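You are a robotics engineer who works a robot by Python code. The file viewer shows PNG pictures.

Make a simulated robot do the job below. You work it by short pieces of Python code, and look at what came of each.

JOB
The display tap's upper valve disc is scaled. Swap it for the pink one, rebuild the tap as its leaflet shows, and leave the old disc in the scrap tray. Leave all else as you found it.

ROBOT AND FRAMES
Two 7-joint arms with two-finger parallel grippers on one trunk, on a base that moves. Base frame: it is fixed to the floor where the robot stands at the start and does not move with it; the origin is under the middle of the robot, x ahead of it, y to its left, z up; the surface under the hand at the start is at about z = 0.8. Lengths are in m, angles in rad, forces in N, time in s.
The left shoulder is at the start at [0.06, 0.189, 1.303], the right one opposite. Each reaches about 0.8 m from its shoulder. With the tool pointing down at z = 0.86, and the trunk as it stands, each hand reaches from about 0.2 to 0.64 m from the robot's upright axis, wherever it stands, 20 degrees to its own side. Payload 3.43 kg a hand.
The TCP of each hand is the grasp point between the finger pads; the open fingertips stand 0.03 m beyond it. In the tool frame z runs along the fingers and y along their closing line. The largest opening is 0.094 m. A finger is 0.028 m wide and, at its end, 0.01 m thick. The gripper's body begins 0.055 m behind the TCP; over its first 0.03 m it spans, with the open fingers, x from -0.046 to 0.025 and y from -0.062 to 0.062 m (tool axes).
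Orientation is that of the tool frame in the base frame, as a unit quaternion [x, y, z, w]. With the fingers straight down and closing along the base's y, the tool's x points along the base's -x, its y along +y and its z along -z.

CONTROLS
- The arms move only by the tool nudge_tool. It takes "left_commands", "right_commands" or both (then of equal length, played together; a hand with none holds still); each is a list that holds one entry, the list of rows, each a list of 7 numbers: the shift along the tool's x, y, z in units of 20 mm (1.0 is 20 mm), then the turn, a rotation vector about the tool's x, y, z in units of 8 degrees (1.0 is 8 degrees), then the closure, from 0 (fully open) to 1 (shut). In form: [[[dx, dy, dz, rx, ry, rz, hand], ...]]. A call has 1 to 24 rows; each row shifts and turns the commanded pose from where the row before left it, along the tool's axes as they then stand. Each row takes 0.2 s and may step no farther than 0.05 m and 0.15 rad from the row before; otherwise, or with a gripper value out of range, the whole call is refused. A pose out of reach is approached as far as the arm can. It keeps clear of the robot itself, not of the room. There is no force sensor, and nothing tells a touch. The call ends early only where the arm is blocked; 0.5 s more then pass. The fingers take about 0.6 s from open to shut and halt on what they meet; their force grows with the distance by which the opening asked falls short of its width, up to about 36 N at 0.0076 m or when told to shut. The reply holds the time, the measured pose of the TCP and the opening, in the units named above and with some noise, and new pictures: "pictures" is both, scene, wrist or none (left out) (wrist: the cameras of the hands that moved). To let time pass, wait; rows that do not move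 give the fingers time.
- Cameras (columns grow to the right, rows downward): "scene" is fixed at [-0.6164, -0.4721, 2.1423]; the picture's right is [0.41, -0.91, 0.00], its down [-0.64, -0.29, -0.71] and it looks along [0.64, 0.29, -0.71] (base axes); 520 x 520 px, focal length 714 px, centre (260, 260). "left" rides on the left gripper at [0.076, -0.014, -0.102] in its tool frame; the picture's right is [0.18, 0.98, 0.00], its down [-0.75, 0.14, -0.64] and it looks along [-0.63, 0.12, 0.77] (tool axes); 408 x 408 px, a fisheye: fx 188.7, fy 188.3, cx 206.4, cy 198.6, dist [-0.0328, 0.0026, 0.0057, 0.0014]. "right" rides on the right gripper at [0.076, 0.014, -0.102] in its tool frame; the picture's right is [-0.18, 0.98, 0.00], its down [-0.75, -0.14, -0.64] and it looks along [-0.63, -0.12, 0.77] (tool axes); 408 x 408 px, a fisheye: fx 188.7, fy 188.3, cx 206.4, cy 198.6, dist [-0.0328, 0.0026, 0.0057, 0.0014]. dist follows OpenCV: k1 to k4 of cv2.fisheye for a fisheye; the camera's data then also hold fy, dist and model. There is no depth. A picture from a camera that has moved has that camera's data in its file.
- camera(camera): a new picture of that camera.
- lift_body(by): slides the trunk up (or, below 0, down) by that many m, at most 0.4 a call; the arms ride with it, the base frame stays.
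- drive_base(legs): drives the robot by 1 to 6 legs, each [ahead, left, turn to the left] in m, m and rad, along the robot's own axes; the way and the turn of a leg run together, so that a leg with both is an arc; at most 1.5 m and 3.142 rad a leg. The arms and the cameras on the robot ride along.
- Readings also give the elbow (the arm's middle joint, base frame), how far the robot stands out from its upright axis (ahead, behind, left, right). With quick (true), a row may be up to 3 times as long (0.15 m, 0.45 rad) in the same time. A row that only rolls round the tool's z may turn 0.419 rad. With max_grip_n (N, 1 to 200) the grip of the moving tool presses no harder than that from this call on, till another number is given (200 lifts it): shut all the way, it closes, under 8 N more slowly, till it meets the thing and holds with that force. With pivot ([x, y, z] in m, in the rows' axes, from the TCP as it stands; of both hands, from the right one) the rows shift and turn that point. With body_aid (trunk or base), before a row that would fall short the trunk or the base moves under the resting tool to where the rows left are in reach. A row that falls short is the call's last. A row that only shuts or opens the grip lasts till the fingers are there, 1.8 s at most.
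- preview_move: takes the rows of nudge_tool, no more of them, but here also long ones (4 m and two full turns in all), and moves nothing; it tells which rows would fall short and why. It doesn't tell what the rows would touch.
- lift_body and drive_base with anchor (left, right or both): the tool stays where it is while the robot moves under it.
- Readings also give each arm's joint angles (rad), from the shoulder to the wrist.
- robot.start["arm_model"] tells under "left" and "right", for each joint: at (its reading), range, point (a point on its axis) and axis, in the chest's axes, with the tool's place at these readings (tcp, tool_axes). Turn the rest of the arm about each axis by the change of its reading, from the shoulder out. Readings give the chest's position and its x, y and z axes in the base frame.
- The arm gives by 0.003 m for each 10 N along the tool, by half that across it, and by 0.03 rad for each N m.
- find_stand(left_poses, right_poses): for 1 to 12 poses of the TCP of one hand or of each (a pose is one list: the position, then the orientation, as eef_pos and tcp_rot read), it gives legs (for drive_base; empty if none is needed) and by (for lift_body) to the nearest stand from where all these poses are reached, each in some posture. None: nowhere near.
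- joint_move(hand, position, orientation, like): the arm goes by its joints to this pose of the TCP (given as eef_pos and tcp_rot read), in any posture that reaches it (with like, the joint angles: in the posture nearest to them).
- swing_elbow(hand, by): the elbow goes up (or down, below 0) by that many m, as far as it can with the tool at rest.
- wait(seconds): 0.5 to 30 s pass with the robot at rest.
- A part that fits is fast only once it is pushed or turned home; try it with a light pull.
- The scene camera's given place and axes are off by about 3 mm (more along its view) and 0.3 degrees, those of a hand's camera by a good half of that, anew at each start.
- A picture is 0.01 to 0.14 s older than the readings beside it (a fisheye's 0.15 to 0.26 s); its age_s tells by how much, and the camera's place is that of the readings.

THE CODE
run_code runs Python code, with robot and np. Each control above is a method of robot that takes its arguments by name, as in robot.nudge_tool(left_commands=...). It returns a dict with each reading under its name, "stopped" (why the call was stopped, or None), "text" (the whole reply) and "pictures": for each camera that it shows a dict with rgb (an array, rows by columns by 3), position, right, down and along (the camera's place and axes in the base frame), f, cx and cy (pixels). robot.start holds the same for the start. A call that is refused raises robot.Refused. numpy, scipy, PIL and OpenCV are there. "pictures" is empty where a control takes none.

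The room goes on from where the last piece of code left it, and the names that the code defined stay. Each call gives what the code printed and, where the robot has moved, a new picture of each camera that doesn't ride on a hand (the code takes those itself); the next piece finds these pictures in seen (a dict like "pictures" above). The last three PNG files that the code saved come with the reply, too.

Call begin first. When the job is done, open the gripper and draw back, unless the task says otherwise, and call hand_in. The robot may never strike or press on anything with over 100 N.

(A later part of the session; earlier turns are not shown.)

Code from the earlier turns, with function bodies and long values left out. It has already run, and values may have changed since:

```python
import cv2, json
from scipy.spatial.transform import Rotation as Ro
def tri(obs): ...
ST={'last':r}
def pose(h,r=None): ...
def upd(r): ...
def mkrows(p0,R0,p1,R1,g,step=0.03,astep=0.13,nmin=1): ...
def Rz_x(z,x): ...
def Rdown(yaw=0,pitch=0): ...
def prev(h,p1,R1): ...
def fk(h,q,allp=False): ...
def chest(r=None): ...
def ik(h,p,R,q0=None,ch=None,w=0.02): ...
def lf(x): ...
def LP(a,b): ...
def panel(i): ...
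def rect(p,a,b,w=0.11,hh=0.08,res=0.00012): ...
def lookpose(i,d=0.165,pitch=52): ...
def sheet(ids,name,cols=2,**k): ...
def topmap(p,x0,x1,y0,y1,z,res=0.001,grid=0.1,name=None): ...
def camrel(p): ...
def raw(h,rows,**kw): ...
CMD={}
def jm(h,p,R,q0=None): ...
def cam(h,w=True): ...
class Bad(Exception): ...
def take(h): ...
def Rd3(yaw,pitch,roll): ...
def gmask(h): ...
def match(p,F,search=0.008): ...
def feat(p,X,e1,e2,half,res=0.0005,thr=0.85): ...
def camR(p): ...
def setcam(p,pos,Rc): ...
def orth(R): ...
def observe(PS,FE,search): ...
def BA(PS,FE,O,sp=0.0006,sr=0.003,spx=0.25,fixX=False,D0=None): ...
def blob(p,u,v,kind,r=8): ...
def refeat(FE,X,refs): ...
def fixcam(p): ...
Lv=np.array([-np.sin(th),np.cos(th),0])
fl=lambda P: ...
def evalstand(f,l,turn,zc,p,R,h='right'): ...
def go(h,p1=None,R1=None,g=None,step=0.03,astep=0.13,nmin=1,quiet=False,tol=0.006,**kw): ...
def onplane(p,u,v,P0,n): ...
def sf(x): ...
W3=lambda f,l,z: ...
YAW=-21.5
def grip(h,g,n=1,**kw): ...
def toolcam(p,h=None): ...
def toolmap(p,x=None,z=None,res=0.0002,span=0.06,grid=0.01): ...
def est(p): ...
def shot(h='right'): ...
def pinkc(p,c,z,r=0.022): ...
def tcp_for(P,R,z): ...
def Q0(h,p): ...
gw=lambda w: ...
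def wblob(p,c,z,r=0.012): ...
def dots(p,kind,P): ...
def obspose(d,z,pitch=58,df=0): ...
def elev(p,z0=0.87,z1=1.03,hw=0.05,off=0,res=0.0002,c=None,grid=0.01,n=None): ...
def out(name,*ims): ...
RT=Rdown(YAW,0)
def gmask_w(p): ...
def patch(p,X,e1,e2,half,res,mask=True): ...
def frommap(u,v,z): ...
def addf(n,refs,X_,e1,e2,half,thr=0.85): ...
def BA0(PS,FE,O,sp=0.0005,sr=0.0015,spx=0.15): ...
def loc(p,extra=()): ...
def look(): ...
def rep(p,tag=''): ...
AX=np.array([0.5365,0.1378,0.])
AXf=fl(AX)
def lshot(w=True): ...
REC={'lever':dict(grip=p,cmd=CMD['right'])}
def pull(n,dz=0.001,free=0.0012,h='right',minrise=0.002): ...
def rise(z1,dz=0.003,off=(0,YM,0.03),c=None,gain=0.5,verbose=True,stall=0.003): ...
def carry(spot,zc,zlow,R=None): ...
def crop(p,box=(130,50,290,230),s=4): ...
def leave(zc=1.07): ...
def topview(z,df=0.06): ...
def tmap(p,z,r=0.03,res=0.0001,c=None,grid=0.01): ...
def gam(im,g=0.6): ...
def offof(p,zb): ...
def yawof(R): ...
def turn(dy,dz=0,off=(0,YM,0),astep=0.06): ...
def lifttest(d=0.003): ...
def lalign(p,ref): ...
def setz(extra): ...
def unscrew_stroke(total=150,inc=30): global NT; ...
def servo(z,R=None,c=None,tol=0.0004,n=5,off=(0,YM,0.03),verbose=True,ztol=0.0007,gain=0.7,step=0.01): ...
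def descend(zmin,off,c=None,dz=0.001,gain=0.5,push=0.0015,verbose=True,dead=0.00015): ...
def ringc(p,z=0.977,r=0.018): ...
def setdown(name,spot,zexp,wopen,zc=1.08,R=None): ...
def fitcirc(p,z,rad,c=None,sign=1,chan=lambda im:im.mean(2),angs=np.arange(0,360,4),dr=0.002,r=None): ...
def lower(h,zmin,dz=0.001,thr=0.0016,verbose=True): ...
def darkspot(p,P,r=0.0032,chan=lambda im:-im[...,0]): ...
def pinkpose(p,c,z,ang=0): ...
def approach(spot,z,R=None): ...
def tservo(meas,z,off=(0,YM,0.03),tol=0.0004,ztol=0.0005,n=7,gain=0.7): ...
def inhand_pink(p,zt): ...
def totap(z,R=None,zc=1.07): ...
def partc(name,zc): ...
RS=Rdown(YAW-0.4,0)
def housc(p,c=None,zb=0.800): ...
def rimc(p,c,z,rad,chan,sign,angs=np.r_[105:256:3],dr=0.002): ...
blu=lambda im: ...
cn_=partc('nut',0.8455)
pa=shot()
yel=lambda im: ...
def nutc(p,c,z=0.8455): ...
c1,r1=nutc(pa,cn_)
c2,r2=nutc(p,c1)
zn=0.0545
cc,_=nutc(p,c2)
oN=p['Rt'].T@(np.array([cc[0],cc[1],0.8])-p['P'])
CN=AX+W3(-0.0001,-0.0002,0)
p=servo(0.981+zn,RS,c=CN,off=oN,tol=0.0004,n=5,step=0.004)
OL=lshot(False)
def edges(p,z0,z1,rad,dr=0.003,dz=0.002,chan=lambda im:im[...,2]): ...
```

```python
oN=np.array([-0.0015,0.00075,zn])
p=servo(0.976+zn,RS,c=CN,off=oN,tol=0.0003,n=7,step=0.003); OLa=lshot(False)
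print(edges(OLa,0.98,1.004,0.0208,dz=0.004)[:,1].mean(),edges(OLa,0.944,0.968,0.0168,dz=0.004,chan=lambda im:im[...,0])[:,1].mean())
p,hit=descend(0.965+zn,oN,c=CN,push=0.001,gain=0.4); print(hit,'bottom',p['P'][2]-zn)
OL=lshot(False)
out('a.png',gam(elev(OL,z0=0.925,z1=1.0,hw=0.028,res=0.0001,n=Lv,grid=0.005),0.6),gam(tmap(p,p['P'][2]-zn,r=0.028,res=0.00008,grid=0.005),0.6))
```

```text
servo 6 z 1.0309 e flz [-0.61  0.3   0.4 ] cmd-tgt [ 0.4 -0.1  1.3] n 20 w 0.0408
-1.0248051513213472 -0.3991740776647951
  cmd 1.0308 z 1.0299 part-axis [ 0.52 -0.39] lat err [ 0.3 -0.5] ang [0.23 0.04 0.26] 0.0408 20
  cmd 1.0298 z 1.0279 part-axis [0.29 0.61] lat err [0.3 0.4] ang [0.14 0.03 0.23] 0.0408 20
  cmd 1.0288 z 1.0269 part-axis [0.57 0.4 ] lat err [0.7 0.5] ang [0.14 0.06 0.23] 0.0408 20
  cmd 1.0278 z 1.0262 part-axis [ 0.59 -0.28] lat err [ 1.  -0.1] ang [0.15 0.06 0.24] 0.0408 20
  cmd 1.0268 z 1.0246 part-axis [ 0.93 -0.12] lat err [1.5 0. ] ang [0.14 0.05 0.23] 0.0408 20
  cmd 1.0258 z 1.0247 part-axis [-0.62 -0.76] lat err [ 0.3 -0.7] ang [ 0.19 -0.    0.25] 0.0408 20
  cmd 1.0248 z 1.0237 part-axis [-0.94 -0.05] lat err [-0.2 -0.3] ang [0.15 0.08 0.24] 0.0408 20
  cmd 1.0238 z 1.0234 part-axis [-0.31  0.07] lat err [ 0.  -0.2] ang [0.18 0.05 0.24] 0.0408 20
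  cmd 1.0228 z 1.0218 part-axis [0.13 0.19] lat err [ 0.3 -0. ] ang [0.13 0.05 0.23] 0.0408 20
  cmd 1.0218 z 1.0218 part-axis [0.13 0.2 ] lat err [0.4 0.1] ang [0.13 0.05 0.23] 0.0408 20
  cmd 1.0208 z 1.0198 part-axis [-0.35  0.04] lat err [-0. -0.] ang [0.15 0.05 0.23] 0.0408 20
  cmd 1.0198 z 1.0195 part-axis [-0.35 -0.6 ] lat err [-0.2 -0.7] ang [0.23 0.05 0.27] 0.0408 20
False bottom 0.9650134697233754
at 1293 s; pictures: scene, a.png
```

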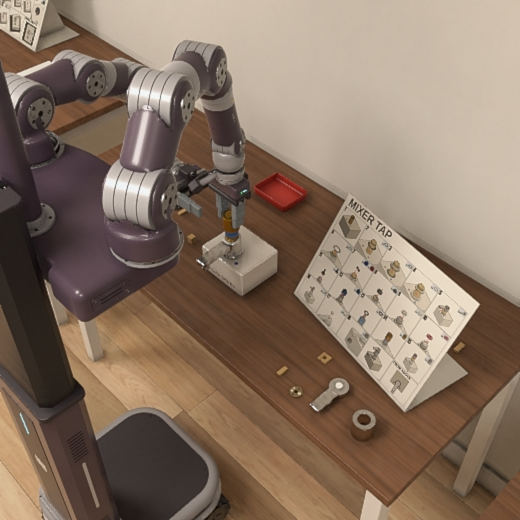

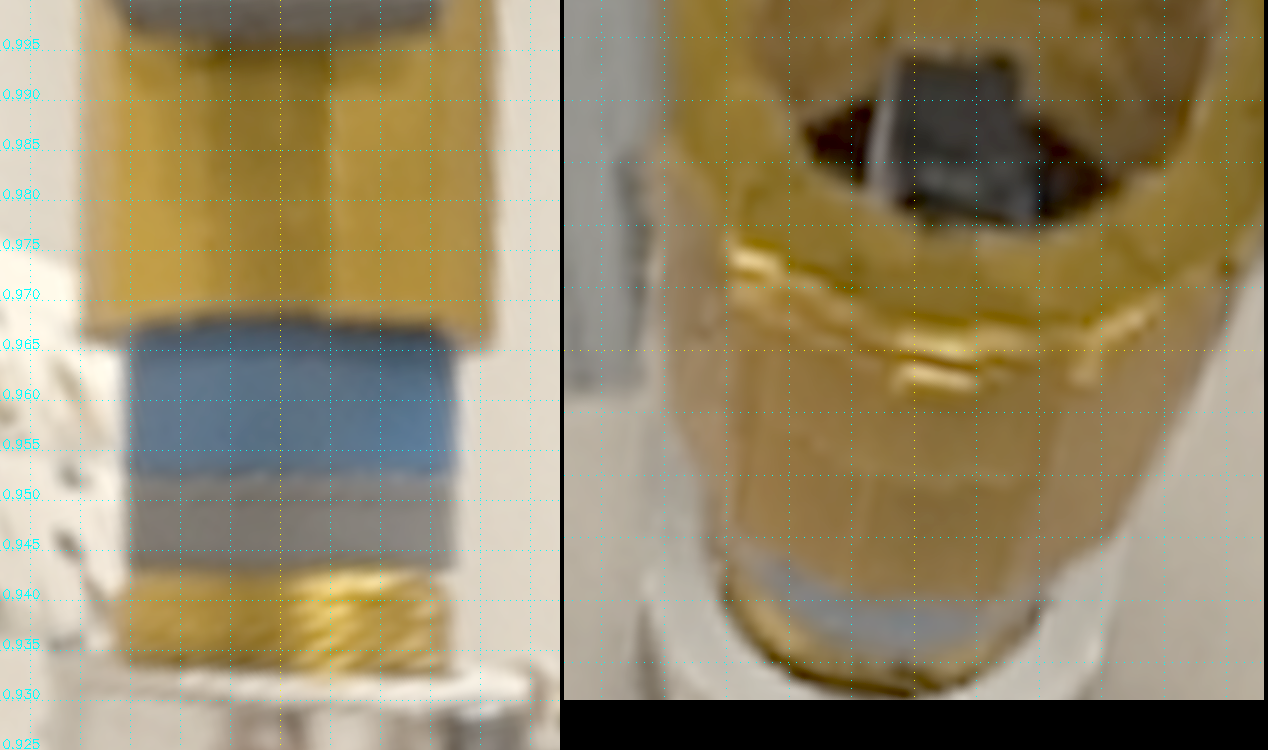

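```python
p,hit=descend(0.946+zn,oN,c=CN,push=0.001,gain=0.35,dz=0.002); print(hit,'bottom',p['P'][2]-zn)
if not hit:
    p,hit=descend(0.933+zn,oN,c=CN,push=0.0012,gain=0.35); print(hit,'bottom',p['P'][2]-zn)
OL=lshot(False)
out('a.png',gam(elev(OL,z0=0.925,z1=1.0,hw=0.028,res=0.0001,n=Lv,grid=0.005),0.6),gam(tmap(p,0.978,r=0.028,res=0.00008,grid=0.005),0.6))
```

```text
cmd 1.0178 z 1.0179 part-axis [ 0.07 -0.46] lat err [ 0.1 -0.8] ang [0.18 0.03 0.24] 0.0408 20
  cmd 1.0158 z 1.0152 part-axis [-0.53 -0.36] lat err [-0.5 -0.9] ang [0.19 0.04 0.26] 0.0408 20
  cmd 1.0138 z 1.0128 part-axis [-0.06 -0.13] lat err [-0.2 -0.7] ang [0.17 0.06 0.24] 0.0408 20
  cmd 1.0118 z 1.0105 part-axis [ 0.34 -0.1 ] lat err [ 0.2 -0.7] ang [0.18 0.05 0.24] 0.0408 20
  cmd 1.0098 z 1.0085 part-axis [-0.22 -0.16] lat err [-0.2 -0.8] ang [0.14 0.06 0.21] 0.0408 20
  cmd 1.0078 z 1.0066 part-axis [0.25 0.08] lat err [ 0.2 -0.6] ang [0.19 0.03 0.24] 0.0408 20
  cmd 1.0058 z 1.0049 part-axis [0.58 0.19] lat err [ 0.6 -0.5] ang [0.15 0.04 0.24] 0.0408 19
  cmd 1.0038 z 1.0032 part-axis [ 0.06 -0.8 ] lat err [ 0.3 -1.4] ang [0.2  0.06 0.25] 0.0408 19
  cmd 1.0018 z 1.0019 part-axis [0.5  0.66] lat err [ 0.7 -0.3] ang [0.22 0.05 0.25] 0.0408 19
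False bottom 0.9473956338327678
  cmd 1.0008 z 1.0001 part-axis [0.92 0.8 ] lat err [1.3 0.2] ang [0.15 0.02 0.24] 0.0408 19
  cmd 0.9998 z 0.9990 part-axis [-0.15  0.83] lat err [0.6 0.4] ang [0.17 0.04 0.24] 0.0408 19
  cmd 0.9988 z 0.9976 part-axis [-0.39  0.23] lat err [0.3 0.1] ang [0.16 0.03 0.23] 0.0408 19
  cmd 0.9978 z 0.9972 part-axis [-0.01  0.29] lat err [0.5 0.3] ang [0.16 0.04 0.23] 0.0408 19
  cmd 0.9968 z 0.9954 part-axis [-0.78  0.49] lat err [-0.3  0.6] ang [0.16 0.02 0.23] 0.0408 19
  cmd 0.9958 z 0.9950 part-axis [-0.18 -0.16] lat err [0. 0.] ang [ 0.23 -0.01  0.25] 0.0408 19
  cmd 0.9948 z 0.9937 part-axis [0.44 0.21] lat err [0.7 0.4] ang [0.17 0.08 0.26] 0.0408 19
  cmd 0.9938 z 0.9936 part-axis [0.49 0.22] lat err [0.9 0.5] ang [0.16 0.06 0.24] 0.0408 19
  cmd 0.9928 z 0.9936 part-axis [0.6  0.24] lat err [1.1 0.6] ang [0.17 0.06 0.22] 0.0408 18
  cmd 0.9918 z 0.9936 part-axis [0.59 0.26] lat err [1.3 0.7] ang [0.18 0.07 0.2 ] 0.0408 18
True bottom 0.9391310952826804
at 1313 s; pictures: scene, a.png
```

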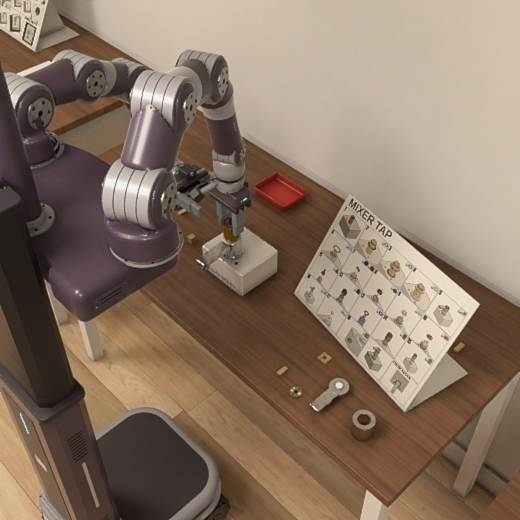

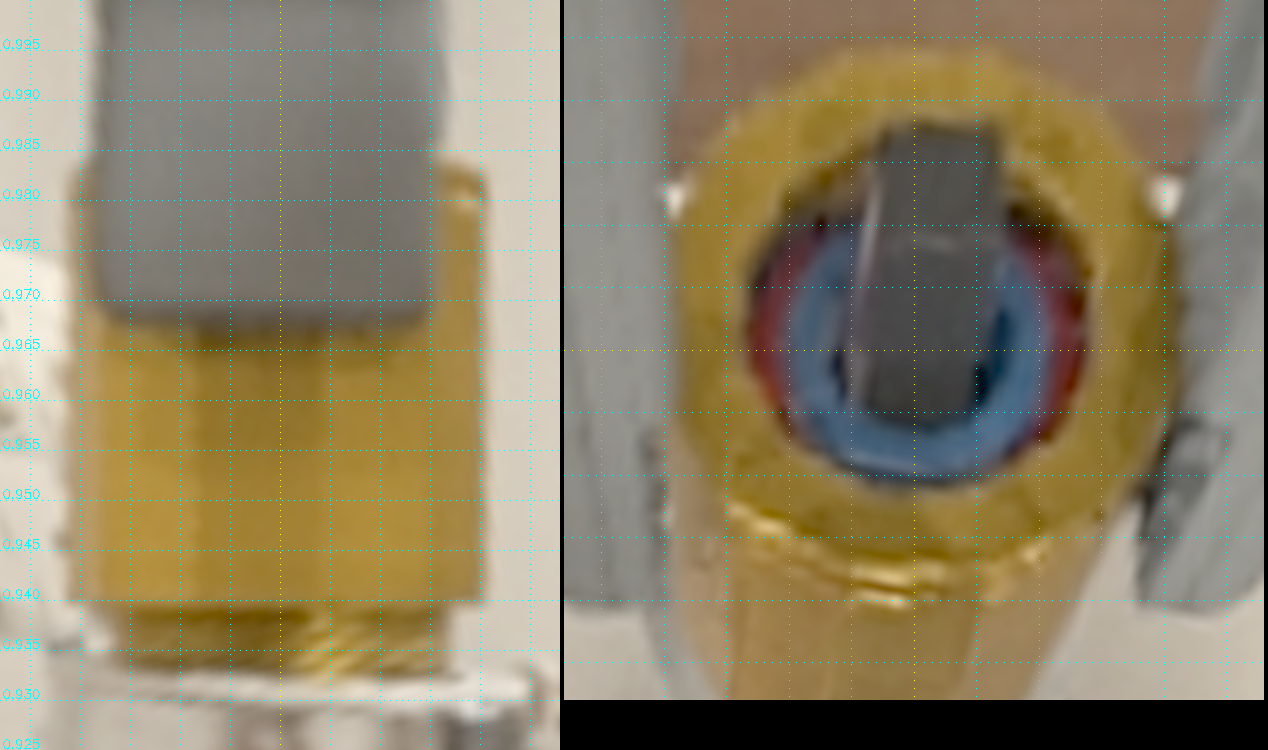

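```python
go('left',W3(AXf[0],AXf[1]+0.115,1.016),quiet=True)
go('right',CMD['right'][0]+W3(0.0006,0.0003,0),quiet=True); rep(look())
y0=yawof(CMD['right'][1])-YAW
for dy in (-15-y0,-15): p=turn(dy,off=(oN[0],oN[1],0))
ST_=30; setz(0.0003); print('free?',lifttest(0.0025)); OL=lshot(False)
out('a.png',gam(elev(OL,z0=0.925,z1=1.0,hw=0.028,res=0.0001,n=Lv,grid=0.005),0.6),gam(tmap(look(),0.978,r=0.028,res=0.00008,grid=0.005),0.6))
```

```text
z 0.9933 err flz [0.8 0.5 1.5] tip-axis [-0.9  0. ] ang [0.13 0.05 0.19] w 0.0408 n 21
yaw cmd -15.0 is -14.6 z 0.9933 err flz [0.8 0.3 1.5] tip-axis [-0.9  0.3] ang [ 0.17 -0.01  0.37] w 0.0408 n 14
yaw cmd -30.0 is -29.4 z 0.9934 err flz [0.7 0.1 1.6] tip-axis [-0.8  0.4] ang [ 0.17 -0.03  0.56] w 0.0408 n 6
  test z 0.9934 err flz [ 0.7  0.1 -2.8] tip-axis [-0.8  0.4] ang [ 0.16 -0.02  0.53] w 0.0408 n 6
free? False
at 1322 s; pictures: scene, a.png
```

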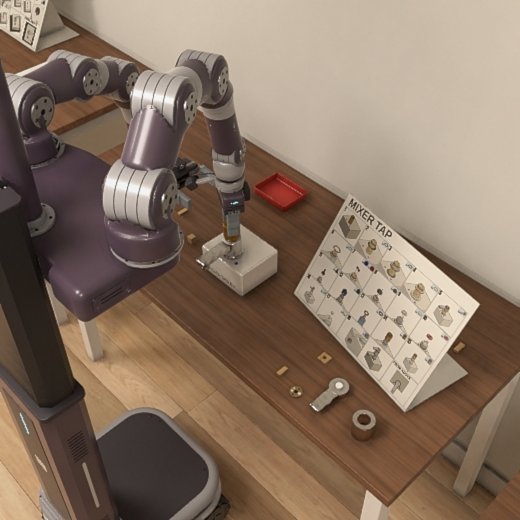

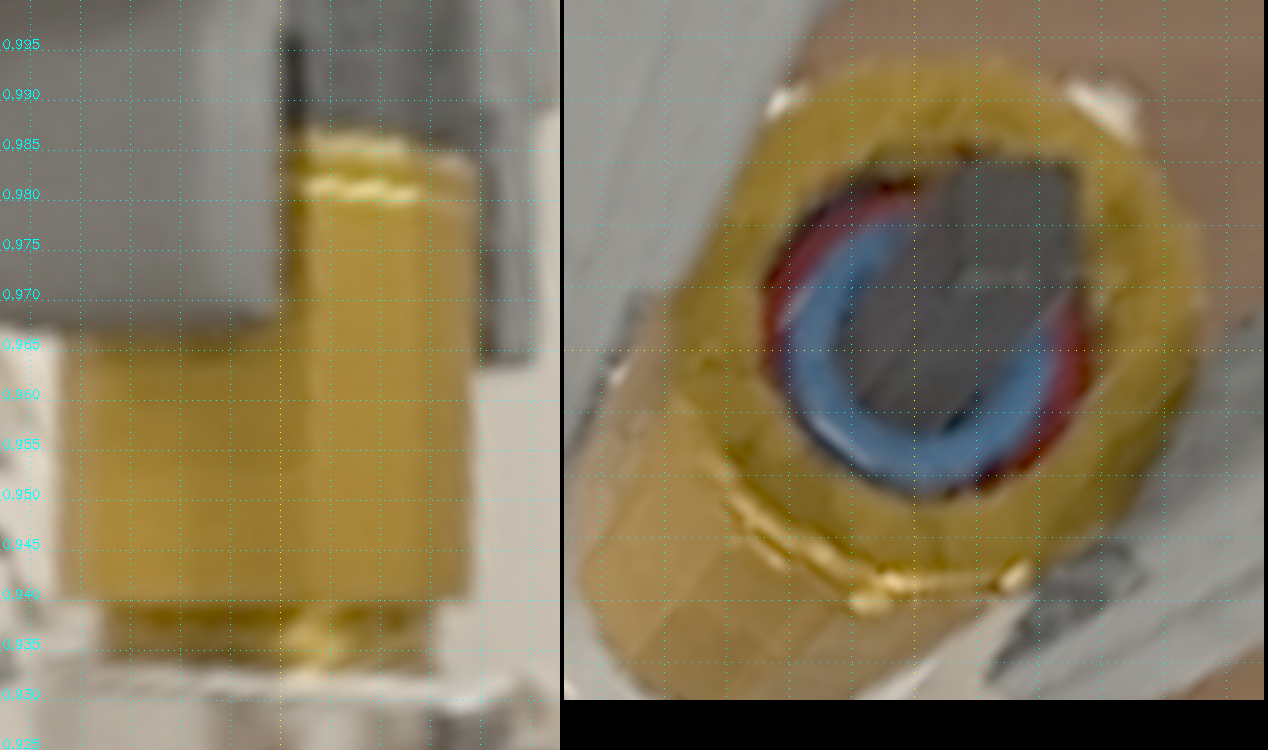

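```python
print(pose('right'), CMD['right'], ST_, oN)
```

```text
(array([0.5361, 0.1372, 0.9935]), array([[-0.6282,  0.778 ,  0.0009],
       [ 0.778 ,  0.6282,  0.0018],
       [ 0.0009,  0.0018, -1.    ]])) (array([0.5346, 0.1381, 0.9937]), array([[-0.6225,  0.7826,  0.    ],
       [ 0.7826,  0.6225,  0.    ],
       [ 0.    ,  0.    , -1.    ]])) 30 [-0.0015  0.0008  0.0545]
at 1322 s; pictures: none, as the robot has not moved
```

```python
p=look(); rep(p); OL=lshot()
out('a.png',cv2.resize(p['rgb'],None,fx=2,fy=2,interpolation=cv2.INTER_CUBIC),elev(OL,0.90,1.02,0.05,res=0.00015,n=Lv))
print(ST['last']['text'])
```

```text
z 0.9934 err flz [ 0.7  0.1 -0.3] tip-axis [-0.8  0.4] ang [ 0.16 -0.04  0.54] w 0.0408 n 6
time_s: 1322.5
left_eef_pos: [0.5771, 0.2468, 1.0173]
left_tcp_rot: [0.585, 0.398, -0.585, 0.398]
left_gripper_width: 0.0934
left_joint angles: [0.33, 1.693, 0.178, 1.108, -1.906, -1.623, 0.152]
left_elbow: [0.5691, 0.4407, 1.2792]
right_eef_pos: [0.5361, 0.1372, 0.9935]
right_tcp_rot: [0.431, 0.902, 0.001, 0.0]
right_gripper_width: 0.0408
right_joint angles: [-0.464, 0.85, 0.745, 1.222, 0.002, 0.321, 0.988]
right_elbow: [0.4139, 0.1264, 1.4448]
trunk travel left (down, up): [-0.947, 0.043]
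robot x, y, heading: [0.1502, 0.2974, -0.357]
stands out: [0.48, 0.256, 0.356, 0.276]
chest position: [0.153, 0.2969, 1.379]
chest axes: [[0.9341, -0.357, -0.0026], [0.357, 0.9341, -0.0008], [0.0027, -0.0002, 1.0]]
at 1323 s; pictures: scene, a.png
```

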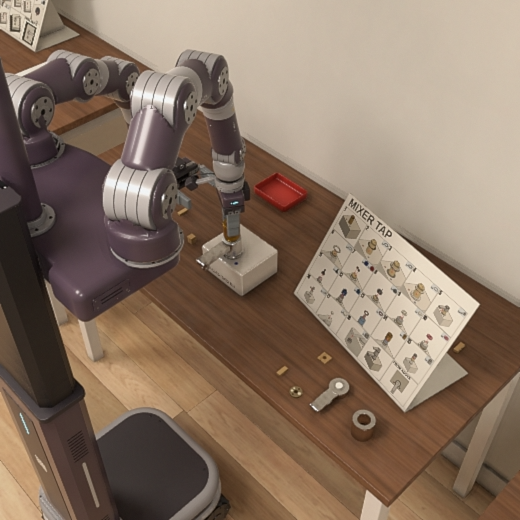

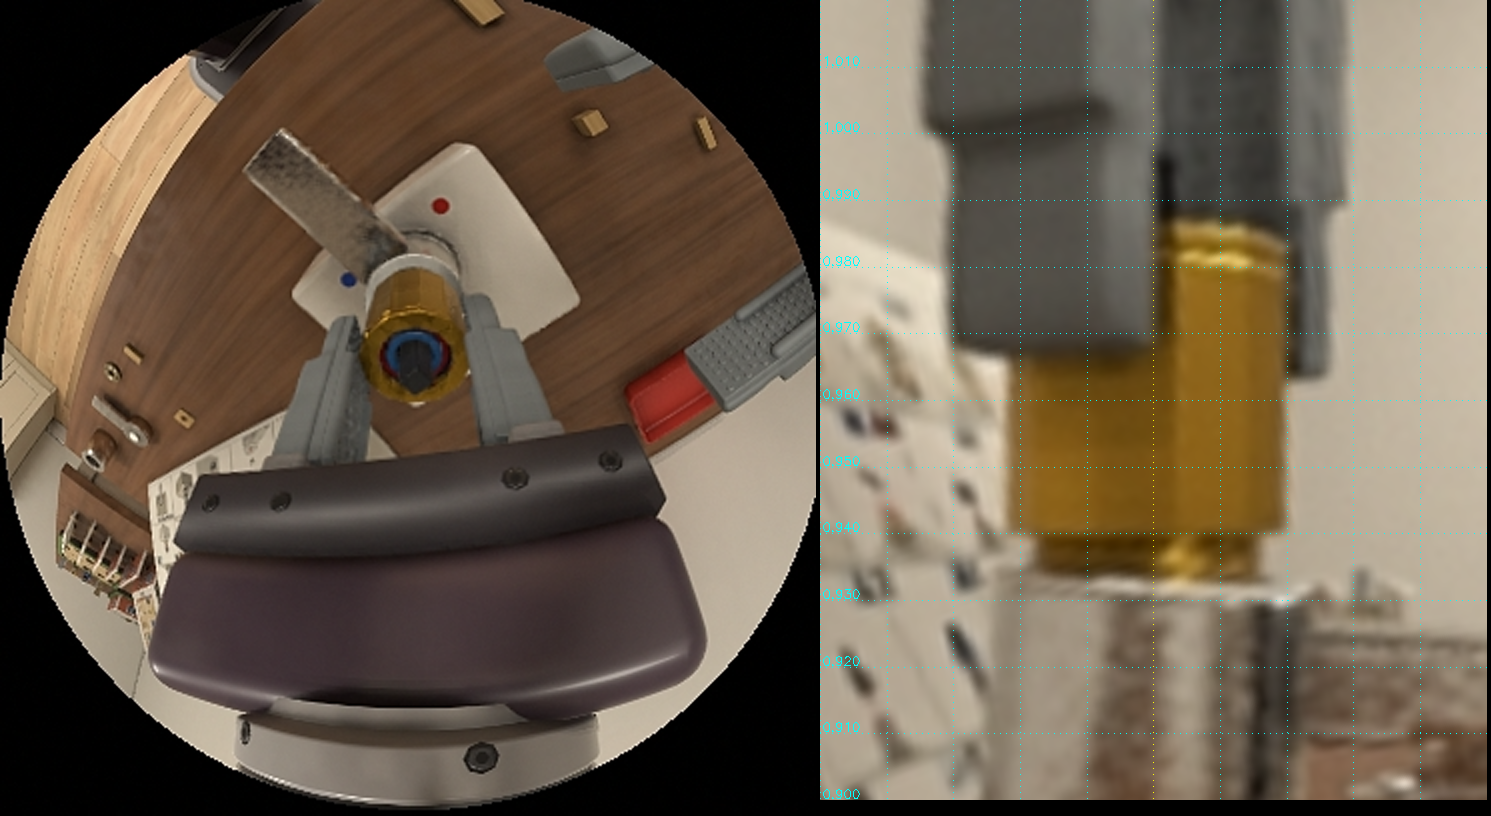

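```python
def screw_stroke(y0=120,total=150,inc=50,force=28,lagmax=1.3):
    global ST_
    grip('right',gw(0.060))
    z=0.987+max(0,1440-ST_)/360*0.0015
    R0_=Rdown(YAW+y0)
    go('right',tcp_for(AX,R0_,z),R0_,quiet=True)
    p=servo(z,R0_,tol=0.0007,n=3)
    w=grip('right',1.0,max_grip_n=force); p=look(); rep(p,'gripped')
    setz(0.0)
    for k in range(total//inc):
        p=turn(-inc,dz=-inc/360*0.0015,astep=0.1); ST_+=inc
        lag=yawof(p['Rt'])-yawof(CMD['right'][1])
        if lag>lagmax: print('resists',lag,ST_); return False
    return True
for i in range(2):
    ok=screw_stroke()
    if not ok: break
print('ST_',ST_)
p=look(); OL=lshot()
out('a.png',cv2.resize(p['rgb'],None,fx=2,fy=2,interpolation=cv2.INTER_CUBIC),elev(OL,0.90,1.02,0.05,res=0.00015,n=Lv))
```

```text
servo 2 z 0.9925 e flz [ 0.02  0.59 -0.39] cmd-tgt [-0.8  0.3 -0.6] n 1 w 0.0596
gripped z 0.9929 err flz [-0.4  0.1  0.6] tip-axis [-0.5  0.1] ang [0.08 0.15 0.23] w 0.0409 n 1
yaw cmd 70.0 is 70.1 z 0.9924 err flz [ 0.2  0.1 -0.3] tip-axis [0.2 0.2] ang [0.15 0.03 0.1 ] w 0.0409 n 2
yaw cmd 20.0 is 20.0 z 0.9920 err flz [ 0.8  0.  -0.5] tip-axis [0.9 0.1] ang [ 0.12 -0.1   0.02] w 0.0409 n 12
yaw cmd -30.0 is -30.1 z 0.9916 err flz [ 0.9 -0.4 -0.6] tip-axis [ 1.  -0.4] ang [ 0.01 -0.18 -0.15] w 0.0409 n 6
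servo 2 z 0.9930 e flz [0.62 0.98 0.77] cmd-tgt [0.5 1.5 0. ] n 1 w 0.0598
gripped z 0.9929 err flz [-0.8  0.6  0.6] tip-axis [-0.9  0.6] ang [-0.11  0.19 -0.06] w 0.0407 n 1
yaw cmd 70.0 is 70.1 z 0.9930 err flz [-0.3  1.3  0.3] tip-axis [-0.4  1.3] ang [0.13 0.25 0.13] w 0.0407 n 2
yaw cmd 20.0 is 19.9 z 0.9920 err flz [ 1.3  0.4 -0.4] tip-axis [1.3 0.5] ang [ 0.19 -0.07 -0.12] w 0.0407 n 11
yaw cmd -30.0 is -30.2 z 0.9918 err flz [ 1.5 -0.9 -0.4] tip-axis [ 1.6 -0.8] ang [ 0.09 -0.19 -0.24] w 0.0407 n 6
ST_ 330
at 1360 s; pictures: scene, a.png
```

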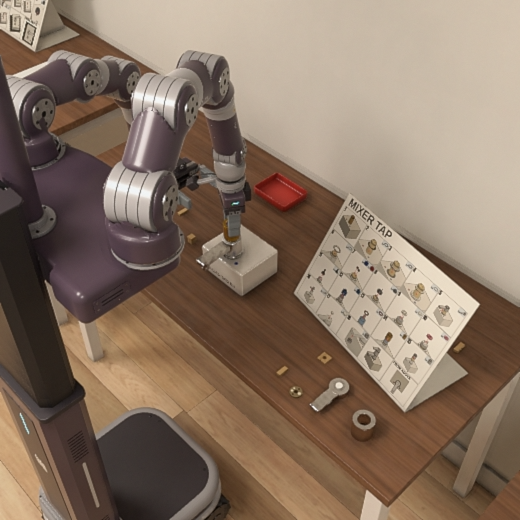

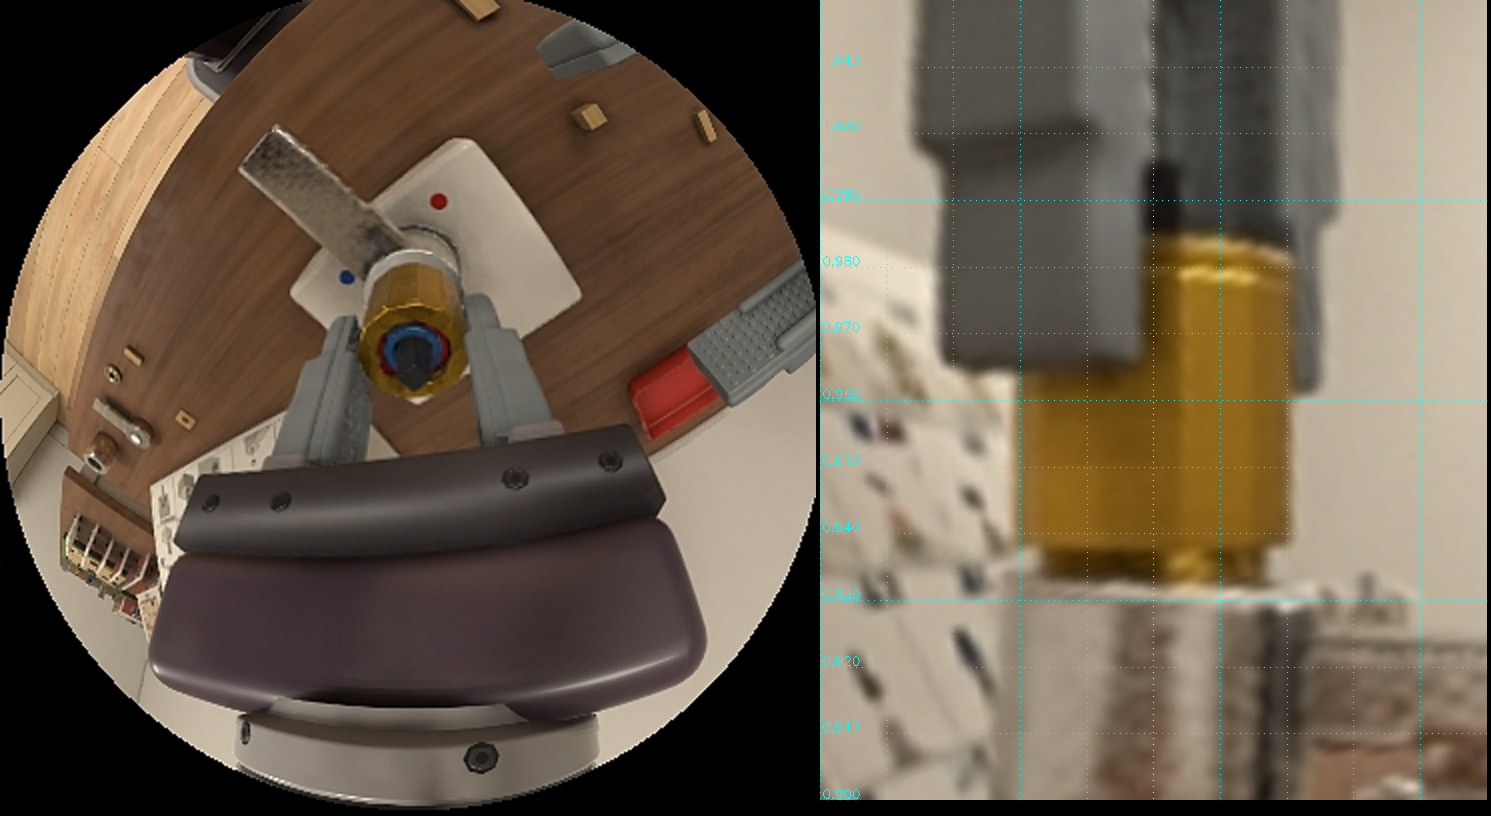

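```python
for i in range(5):
    ok=screw_stroke()
    if not ok: break
print('ST_',ST_)
p=look(); OL=lshot()
out('a.png',cv2.resize(p['rgb'],None,fx=2,fy=2,interpolation=cv2.INTER_CUBIC),elev(OL,0.90,1.02,0.05,res=0.00015,n=Lv))
```

```text
servo 1 z 0.9918 e flz [0.11 0.28 0.17] cmd-tgt [-0.4 -1.1 -1.7] n 1 w 0.0598
gripped z 0.9921 err flz [-0.2  0.2  2.1] tip-axis [-0.2  0.1] ang [-0.14  0.03 -0.19] w 0.0409 n 1
yaw cmd 70.0 is 69.6 z 0.9922 err flz [0.  0.2 0.3] tip-axis [-0.   0.2] ang [-0.02  0.07 -0.41] w 0.0409 n 2
yaw cmd 20.0 is 19.4 z 0.9911 err flz [ 0.6 -0.1 -0.5] tip-axis [ 0.6 -0. ] ang [ 0.08  0.02 -0.6 ] w 0.0409 n 13
yaw cmd -30.0 is -30.6 z 0.9908 err flz [ 0.5 -0.2 -0.7] tip-axis [ 0.6 -0.2] ang [ 0.08 -0.18 -0.58] w 0.0409 n 6
servo 2 z 0.9920 e flz [-0.8  -0.05  0.95] cmd-tgt [-0.2  0.7 -2.3] n 1 w 0.0599
gripped z 0.9910 err flz [-1.3  0.1  2.3] tip-axis [-1.4  0.1] ang [ 0.01  0.07 -0.48] w 0.041 n 1
yaw cmd 70.0 is 69.4 z 0.9911 err flz [0.5 0.7 0.3] tip-axis [0.5 0.6] ang [-0.05 -0.02 -0.55] w 0.041 n 2
yaw cmd 20.0 is 19.4 z 0.9902 err flz [ 1.1  0.3 -0.4] tip-axis [1.1 0.3] ang [ 0.08 -0.08 -0.57] w 0.041 n 13
yaw cmd -30.0 is -30.4 z 0.9900 err flz [ 1.1 -0.6 -0.4] tip-axis [ 1.2 -0.5] ang [ 0.03 -0.24 -0.45] w 0.041 n 6
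servo 2 z 0.9911 e flz [ 0.89 -0.09  0.75] cmd-tgt [ 1.8  0.1 -2.8] n 1 w 0.0601
gripped z 0.9905 err flz [-1.  -0.9  3. ] tip-axis [-1.1 -1. ] ang [-0.14  0.25 -0.45] w 0.0406 n 1
yaw cmd 70.0 is 69.6 z 0.9906 err flz [-1.2  0.1  0.3] tip-axis [-1.3  0.1] ang [ 0.11  0.23 -0.39] w 0.0406 n 2
yaw cmd 20.0 is 19.5 z 0.9897 err flz [ 0.7  0.1 -0.4] tip-axis [0.7 0.2] ang [ 0.18  0.02 -0.46] w 0.0406 n 12
yaw cmd -30.0 is -30.5 z 0.9892 err flz [ 0.9 -0.2 -0.6] tip-axis [ 1.  -0.2] ang [ 0.1  -0.12 -0.48] w 0.0406 n 6
servo 1 z 0.9901 e flz [-0.42 -0.08  0.37] cmd-tgt [-0.1  1.2 -3.4] n 1 w 0.0598
gripped z 0.9907 err flz [-1.4 -0.8  4.4] tip-axis [-1.5 -0.8] ang [ 0.01  0.22 -0.8 ] w 0.0409 n 1
yaw cmd 70.0 is 69.4 z 0.9892 err flz [-0.5  0.4 -1.4] tip-axis [-0.6  0.5] ang [ 0.16  0.15 -0.56] w 0.0409 n 2
yaw cmd 20.0 is 19.3 z 0.9900 err flz [ 0.7  0.2 -0.3] tip-axis [0.7 0.2] ang [ 0.07  0.01 -0.72] w 0.0409 n 13
yaw cmd -30.0 is -31.0 z 0.9899 err flz [ 0.9 -0.3 -0.3] tip-axis [ 0.9 -0.3] ang [ 0.08  0.05 -1.02] w 0.0409 n 6
servo 2 z 0.9888 e flz [-0.07  0.58 -0.28] cmd-tgt [-0.4 -0.5 -5.7] n 1 w 0.0595
gripped z 0.9889 err flz [-1.2  0.2  5.4] tip-axis [-1.3  0.2] ang [ 0.09  0.22 -0.84] w 0.0409 n 1
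yaw cmd 70.0 is 68.8 z 0.9894 err flz [0.2 0.7 0.7] tip-axis [0.2 0.9] ang [ 0.22  0.07 -1.2 ] w 0.0409 n 2
yaw cmd 20.0 is 18.8 z 0.9890 err flz [1.  0.1 0.5] tip-axis [1.1 0.2] ang [ 0.14 -0.27 -1.19] w 0.0409 n 13
yaw cmd -30.0 is -31.2 z 0.9888 err flz [ 1.  -0.4  0.6] tip-axis [ 1.1 -0.5] ang [-0.13 -0.26 -1.22] w 0.0409 n 6
ST_ 1080
at 1454 s; pictures: scene, a.png
```

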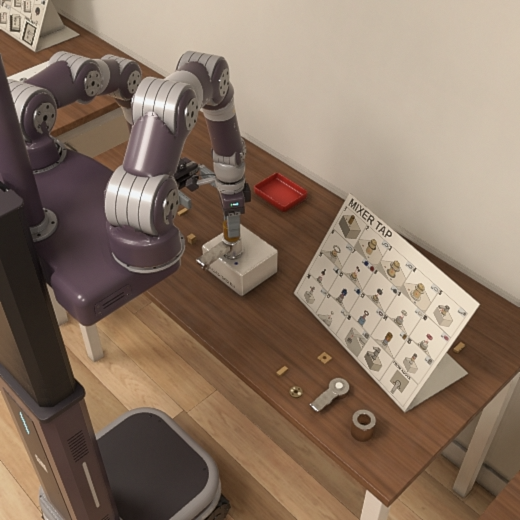

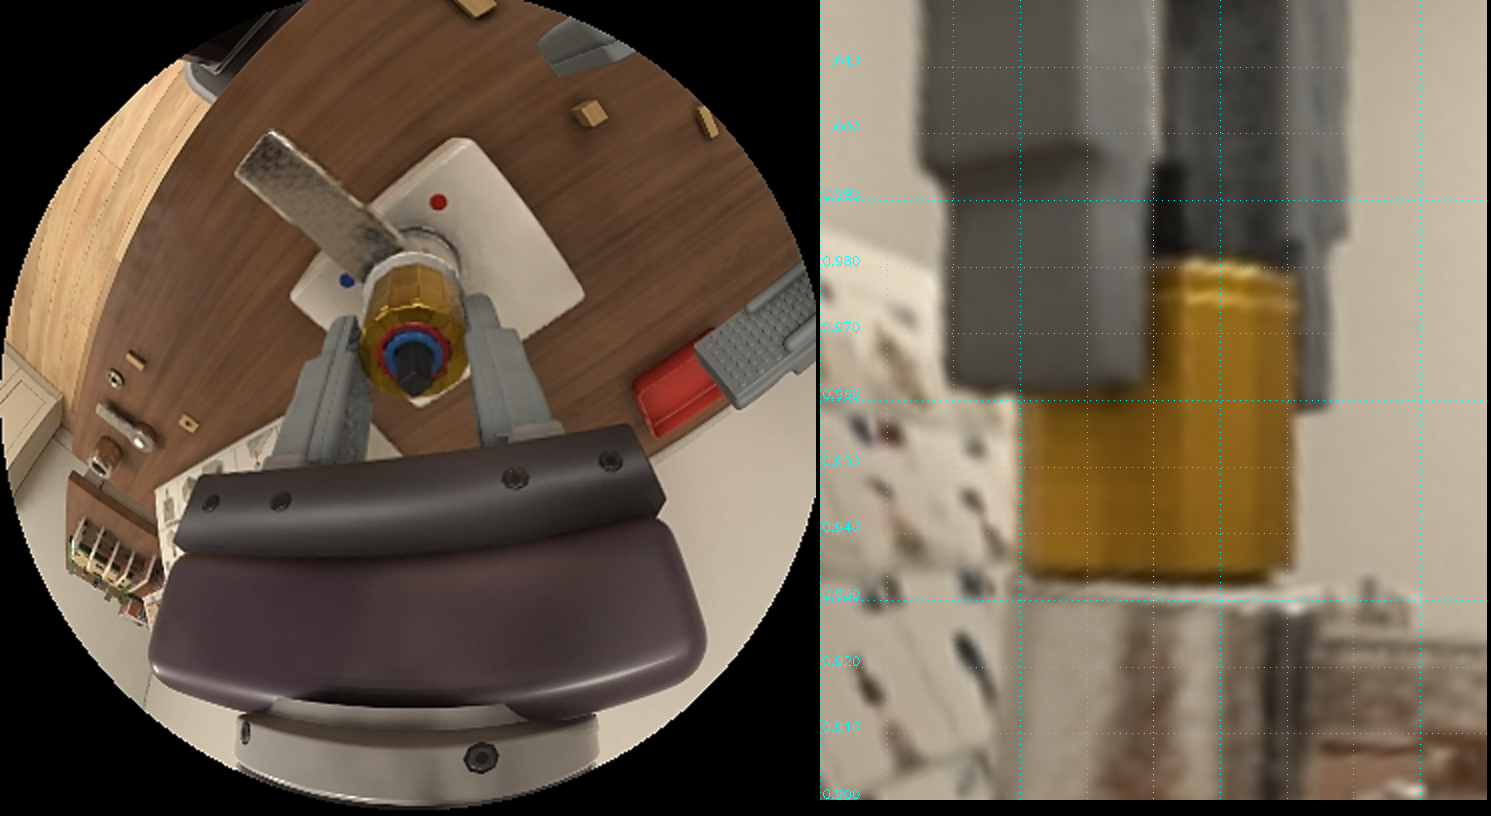

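```python
def resync(h='right',n=3,f=None):
    f=f or (look if h=='right' else (lambda: shot(h)))
    ps=[f() for i in range(n)]
    P=np.mean([p['P'] for p in ps],0); R=Ro.from_matrix(np.array([p['Rt'] for p in ps])).mean().as_matrix()
    print('resync',h,'dP flz',(fl(P-CMD[h][0])*1000).round(1),'dang',fl(np.degrees(Ro.from_matrix(R@CMD[h][1].T).as_rotvec())).round(2))
    CMD[h]=(P,R)
grip('right',gw(0.060)); p=look(); rep(p,'open')
print(ST['last']['text'])
resync()
go('right',tcp_for(AX,Rdown(YAW-30),0.989),Rdown(YAW-30),tol=0.008); p=look(); rep(p)
go('right',tcp_for(AX,Rdown(YAW+120),0.989),Rdown(YAW+120),tol=0.008); p=look(); rep(p)
print(ST['last']['text'])
```

```text
open z 0.9937 err flz [-1.1 -1.1  5.4] tip-axis [-1.2 -1. ] ang [ 0.14  0.1  -0.74] w 0.06 n 6
time_s: 1455.9
left_eef_pos: [0.577, 0.2469, 1.0163]
left_tcp_rot: [0.584, 0.4, -0.584, 0.398]
left_gripper_width: 0.0934
left_joint angles: [0.33, 1.637, 0.194, 1.164, -1.906, -1.618, 0.138]
left_elbow: [0.5742, 0.4393, 1.2778]
right_eef_pos: [0.5338, 0.1365, 0.9936]
right_tcp_rot: [0.441, 0.898, 0.001, -0.001]
right_gripper_width: 0.06
right_joint angles: [-0.457, 0.822, 0.705, 1.285, 0.01, 0.328, 0.995]
right_elbow: [0.411, 0.1222, 1.4472]
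trunk travel left (down, up): [-0.937, 0.053]
robot x, y, heading: [0.1502, 0.2974, -0.357]
stands out: [0.479, 0.256, 0.357, 0.275]
chest position: [0.1524, 0.2977, 1.3652]
chest axes: [[0.9341, -0.357, -0.0021], [0.357, 0.9341, -0.001], [0.0023, 0.0001, 1.0]]
resync right dP flz [-1.1 -1.1  5.5] dang [ 0.15  0.09 -0.74]
right at [0.5356 0.1387 0.9899] err [-0.4  1.3  0.9] ang [-0.21  0.1  -0.35] w 0.06 j6 0.326
 z 0.9901 err flz [-0.9  0.7  1.1] tip-axis [-0.8  0.6] ang [-0.24 -0.2  -0.24] w 0.06 n 6
right at [0.5359 0.1379 0.9894] err [-1.3 -0.   0.4] ang [-0.09  0.07 -0.55] w 0.06 j6 0.328
 z 0.9904 err flz [-0.6 -0.3  1.4] tip-axis [-0.7 -0.5] ang [-0.3   0.13 -0.4 ] w 0.06 n 1
time_s: 1463.5
left_eef_pos: [0.577, 0.2468, 1.0164]
left_tcp_rot: [0.584, 0.399, -0.584, 0.397]
left_gripper_width: 0.0934
left_joint angles: [0.33, 1.635, 0.194, 1.164, -1.906, -1.618, 0.138]
left_elbow: [0.5742, 0.4393, 1.2778]
right_eef_pos: [0.5355, 0.1376, 0.9896]
right_tcp_rot: [0.755, -0.656, 0.0, 0.003]
right_gripper_width: 0.06
right_joint angles: [-0.464, 0.85, 0.677, 1.286, -0.009, 0.33, -1.604]
right_elbow: [0.4154, 0.1255, 1.4424]
trunk travel left (down, up): [-0.937, 0.053]
robot x, y, heading: [0.1502, 0.2974, -0.357]
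stands out: [0.479, 0.256, 0.357, 0.276]
chest position: [0.1525, 0.2977, 1.3652]
chest axes: [[0.9341, -0.357, -0.0021], [0.357, 0.9341, -0.0009], [0.0023, 0.0001, 1.0]]
at 1463 s; pictures: scene
```

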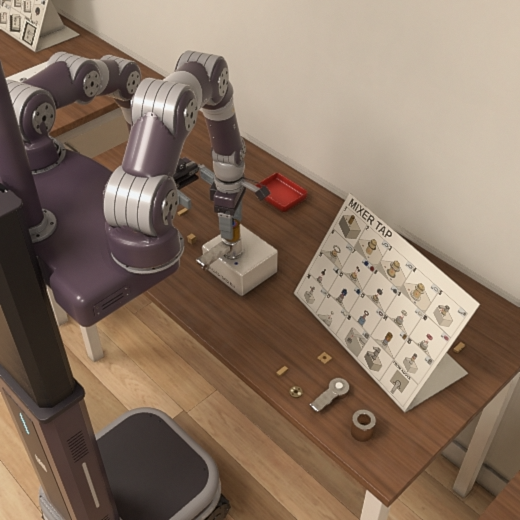

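```python
def screw_stroke(y0=120,total=150,inc=30,force=30,lagmax=1.0,opened=False):
    global ST_
    if not opened: grip('right',gw(0.060))
    z=0.987+max(0,1440-ST_)/360*0.0015
    R0_=Rdown(YAW+y0)
    go('right',tcp_for(AX,R0_,z),R0_,quiet=True,tol=0.008)
    resync(n=2)
    p=servo(z,R0_,tol=0.0007,n=3)
    q=CMD['right'][0].copy(); q[2]=p['P'][2]; CMD['right']=(q,CMD['right'][1])
    lag0=yawof(p['Rt'])-yawof(CMD['right'][1])
    w=grip('right',1.0,max_grip_n=force); p=look(); rep(p,'gripped')
    for k in range(total//inc):
        p=turn(-inc,dz=-inc/360*0.0015,astep=0.08); ST_+=inc
        lag=yawof(p['Rt'])-yawof(CMD['right'][1])-lag0
        if lag>lagmax or p['w']>w+0.0008: print('resists',lag,p['w'],ST_); return False
    return True
ok=screw_stroke(opened=True)
if ok: ok=screw_stroke(inc=15)
print('ST_',ST_)
p=look(); OL=lshot()
out('a.png',cv2.resize(p['rgb'],None,fx=2,fy=2,interpolation=cv2.INTER_CUBIC),elev(OL,0.90,1.02,0.05,res=0.00015,n=Lv))
```

```text
resync right dP flz [-0.5  0.2  0.9] dang [-0.28  0.14 -0.45]
servo 0 z 0.9888 e flz [0.23 0.33 0.34] cmd-tgt [0. 0. 0.] n 1 w 0.06
gripped z 0.9882 err flz [-1.2  0.  -0.6] tip-axis [-1.3  0. ] ang [-0.01  0.03  0.1 ] w 0.0411 n 1
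yaw cmd 90.0 is 90.0 z 0.9892 err flz [-0.7  0.4  0.5] tip-axis [-0.6  0.5] ang [ 0.08 -0.03  0.02] w 0.0407 n 2
yaw cmd 60.0 is 60.0 z 0.9887 err flz [0.5 0.2 0.1] tip-axis [0.5 0.2] ang [ 0.11 -0.03  0.01] w 0.0407 n 2
yaw cmd 30.0 is 29.8 z 0.9884 err flz [ 0.6  0.1 -0. ] tip-axis [0.7 0.1] ang [-0.04 -0.08 -0.24] w 0.0407 n 9
yaw cmd 0.0 is -0.1 z 0.9882 err flz [ 0.9  0.1 -0.1] tip-axis [1.1 0. ] ang [-0.14 -0.28 -0.13] w 0.0407 n 20
yaw cmd -30.0 is -30.0 z 0.9879 err flz [ 0.8 -0.2 -0.3] tip-axis [ 1.  -0.3] ang [-0.21 -0.35 -0.04] w 0.0407 n 6
resync right dP flz [-0.6 -1.1  1.4] dang [ 0.12 -0.15 -0.13]
servo 1 z 0.9879 e flz [0.63 0.02 0.  ] cmd-tgt [ 1.2 -0.8  0. ] n 1 w 0.0597
gripped z 0.9877 err flz [-0.6 -0.2 -0.2] tip-axis [-0.6 -0.2] ang [-0.05  0.13  0.06] w 0.0408 n 1
yaw cmd 105.0 is 104.9 z 0.9878 err flz [-0.  -0.2 -0. ] tip-axis [-0.1 -0.1] ang [ 0.07  0.11 -0.1 ] w 0.0408 n 2
yaw cmd 90.0 is 90.2 z 0.9877 err flz [-0.5 -0.6 -0. ] tip-axis [-0.6 -0.8] ang [-0.31  0.21  0.16] w 0.0408 n 2
yaw cmd 75.0 is 75.2 z 0.9879 err flz [-0.6  0.2  0.2] tip-axis [-0.6  0.2] ang [0.   0.06 0.25] w 0.0408 n 2
yaw cmd 60.0 is 60.3 z 0.9880 err flz [0.4 0.5 0.4] tip-axis [0.4 0.5] ang [0.12 0.06 0.27] w 0.0408 n 2
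yaw cmd 45.0 is 45.2 z 0.9868 err flz [ 0.  -0.2 -0.8] tip-axis [-0.  -0.2] ang [0.05 0.15 0.25] w 0.0408 n 5
yaw cmd 30.0 is 30.2 z 0.9870 err flz [ 0.2 -0.1 -0.5] tip-axis [ 0.  -0.2] ang [-0.16  0.38  0.15] w 0.0408 n 9
yaw cmd 15.0 is 15.2 z 0.9870 err flz [ 0.2 -0.  -0.5] tip-axis [ 0.1 -0. ] ang [0.   0.16 0.16] w 0.0408 n 14
yaw cmd 0.0 is 0.2 z 0.9871 err flz [ 0.4 -0.  -0.3] tip-axis [ 0.4 -0. ] ang [-0.06  0.1   0.22] w 0.0408 n 20
yaw cmd -15.0 is -14.7 z 0.9870 err flz [ 0.5 -0.1 -0.3] tip-axis [ 0.4 -0.1] ang [0.01 0.09 0.31] w 0.0408 n 14
yaw cmd -30.0 is -29.6 z 0.9871 err flz [ 0.5 -0.1 -0.1] tip-axis [ 0.3 -0.1] ang [0.08 0.29 0.39] w 0.0408 n 6
ST_ 1380
at 1506 s; pictures: scene, a.png
```

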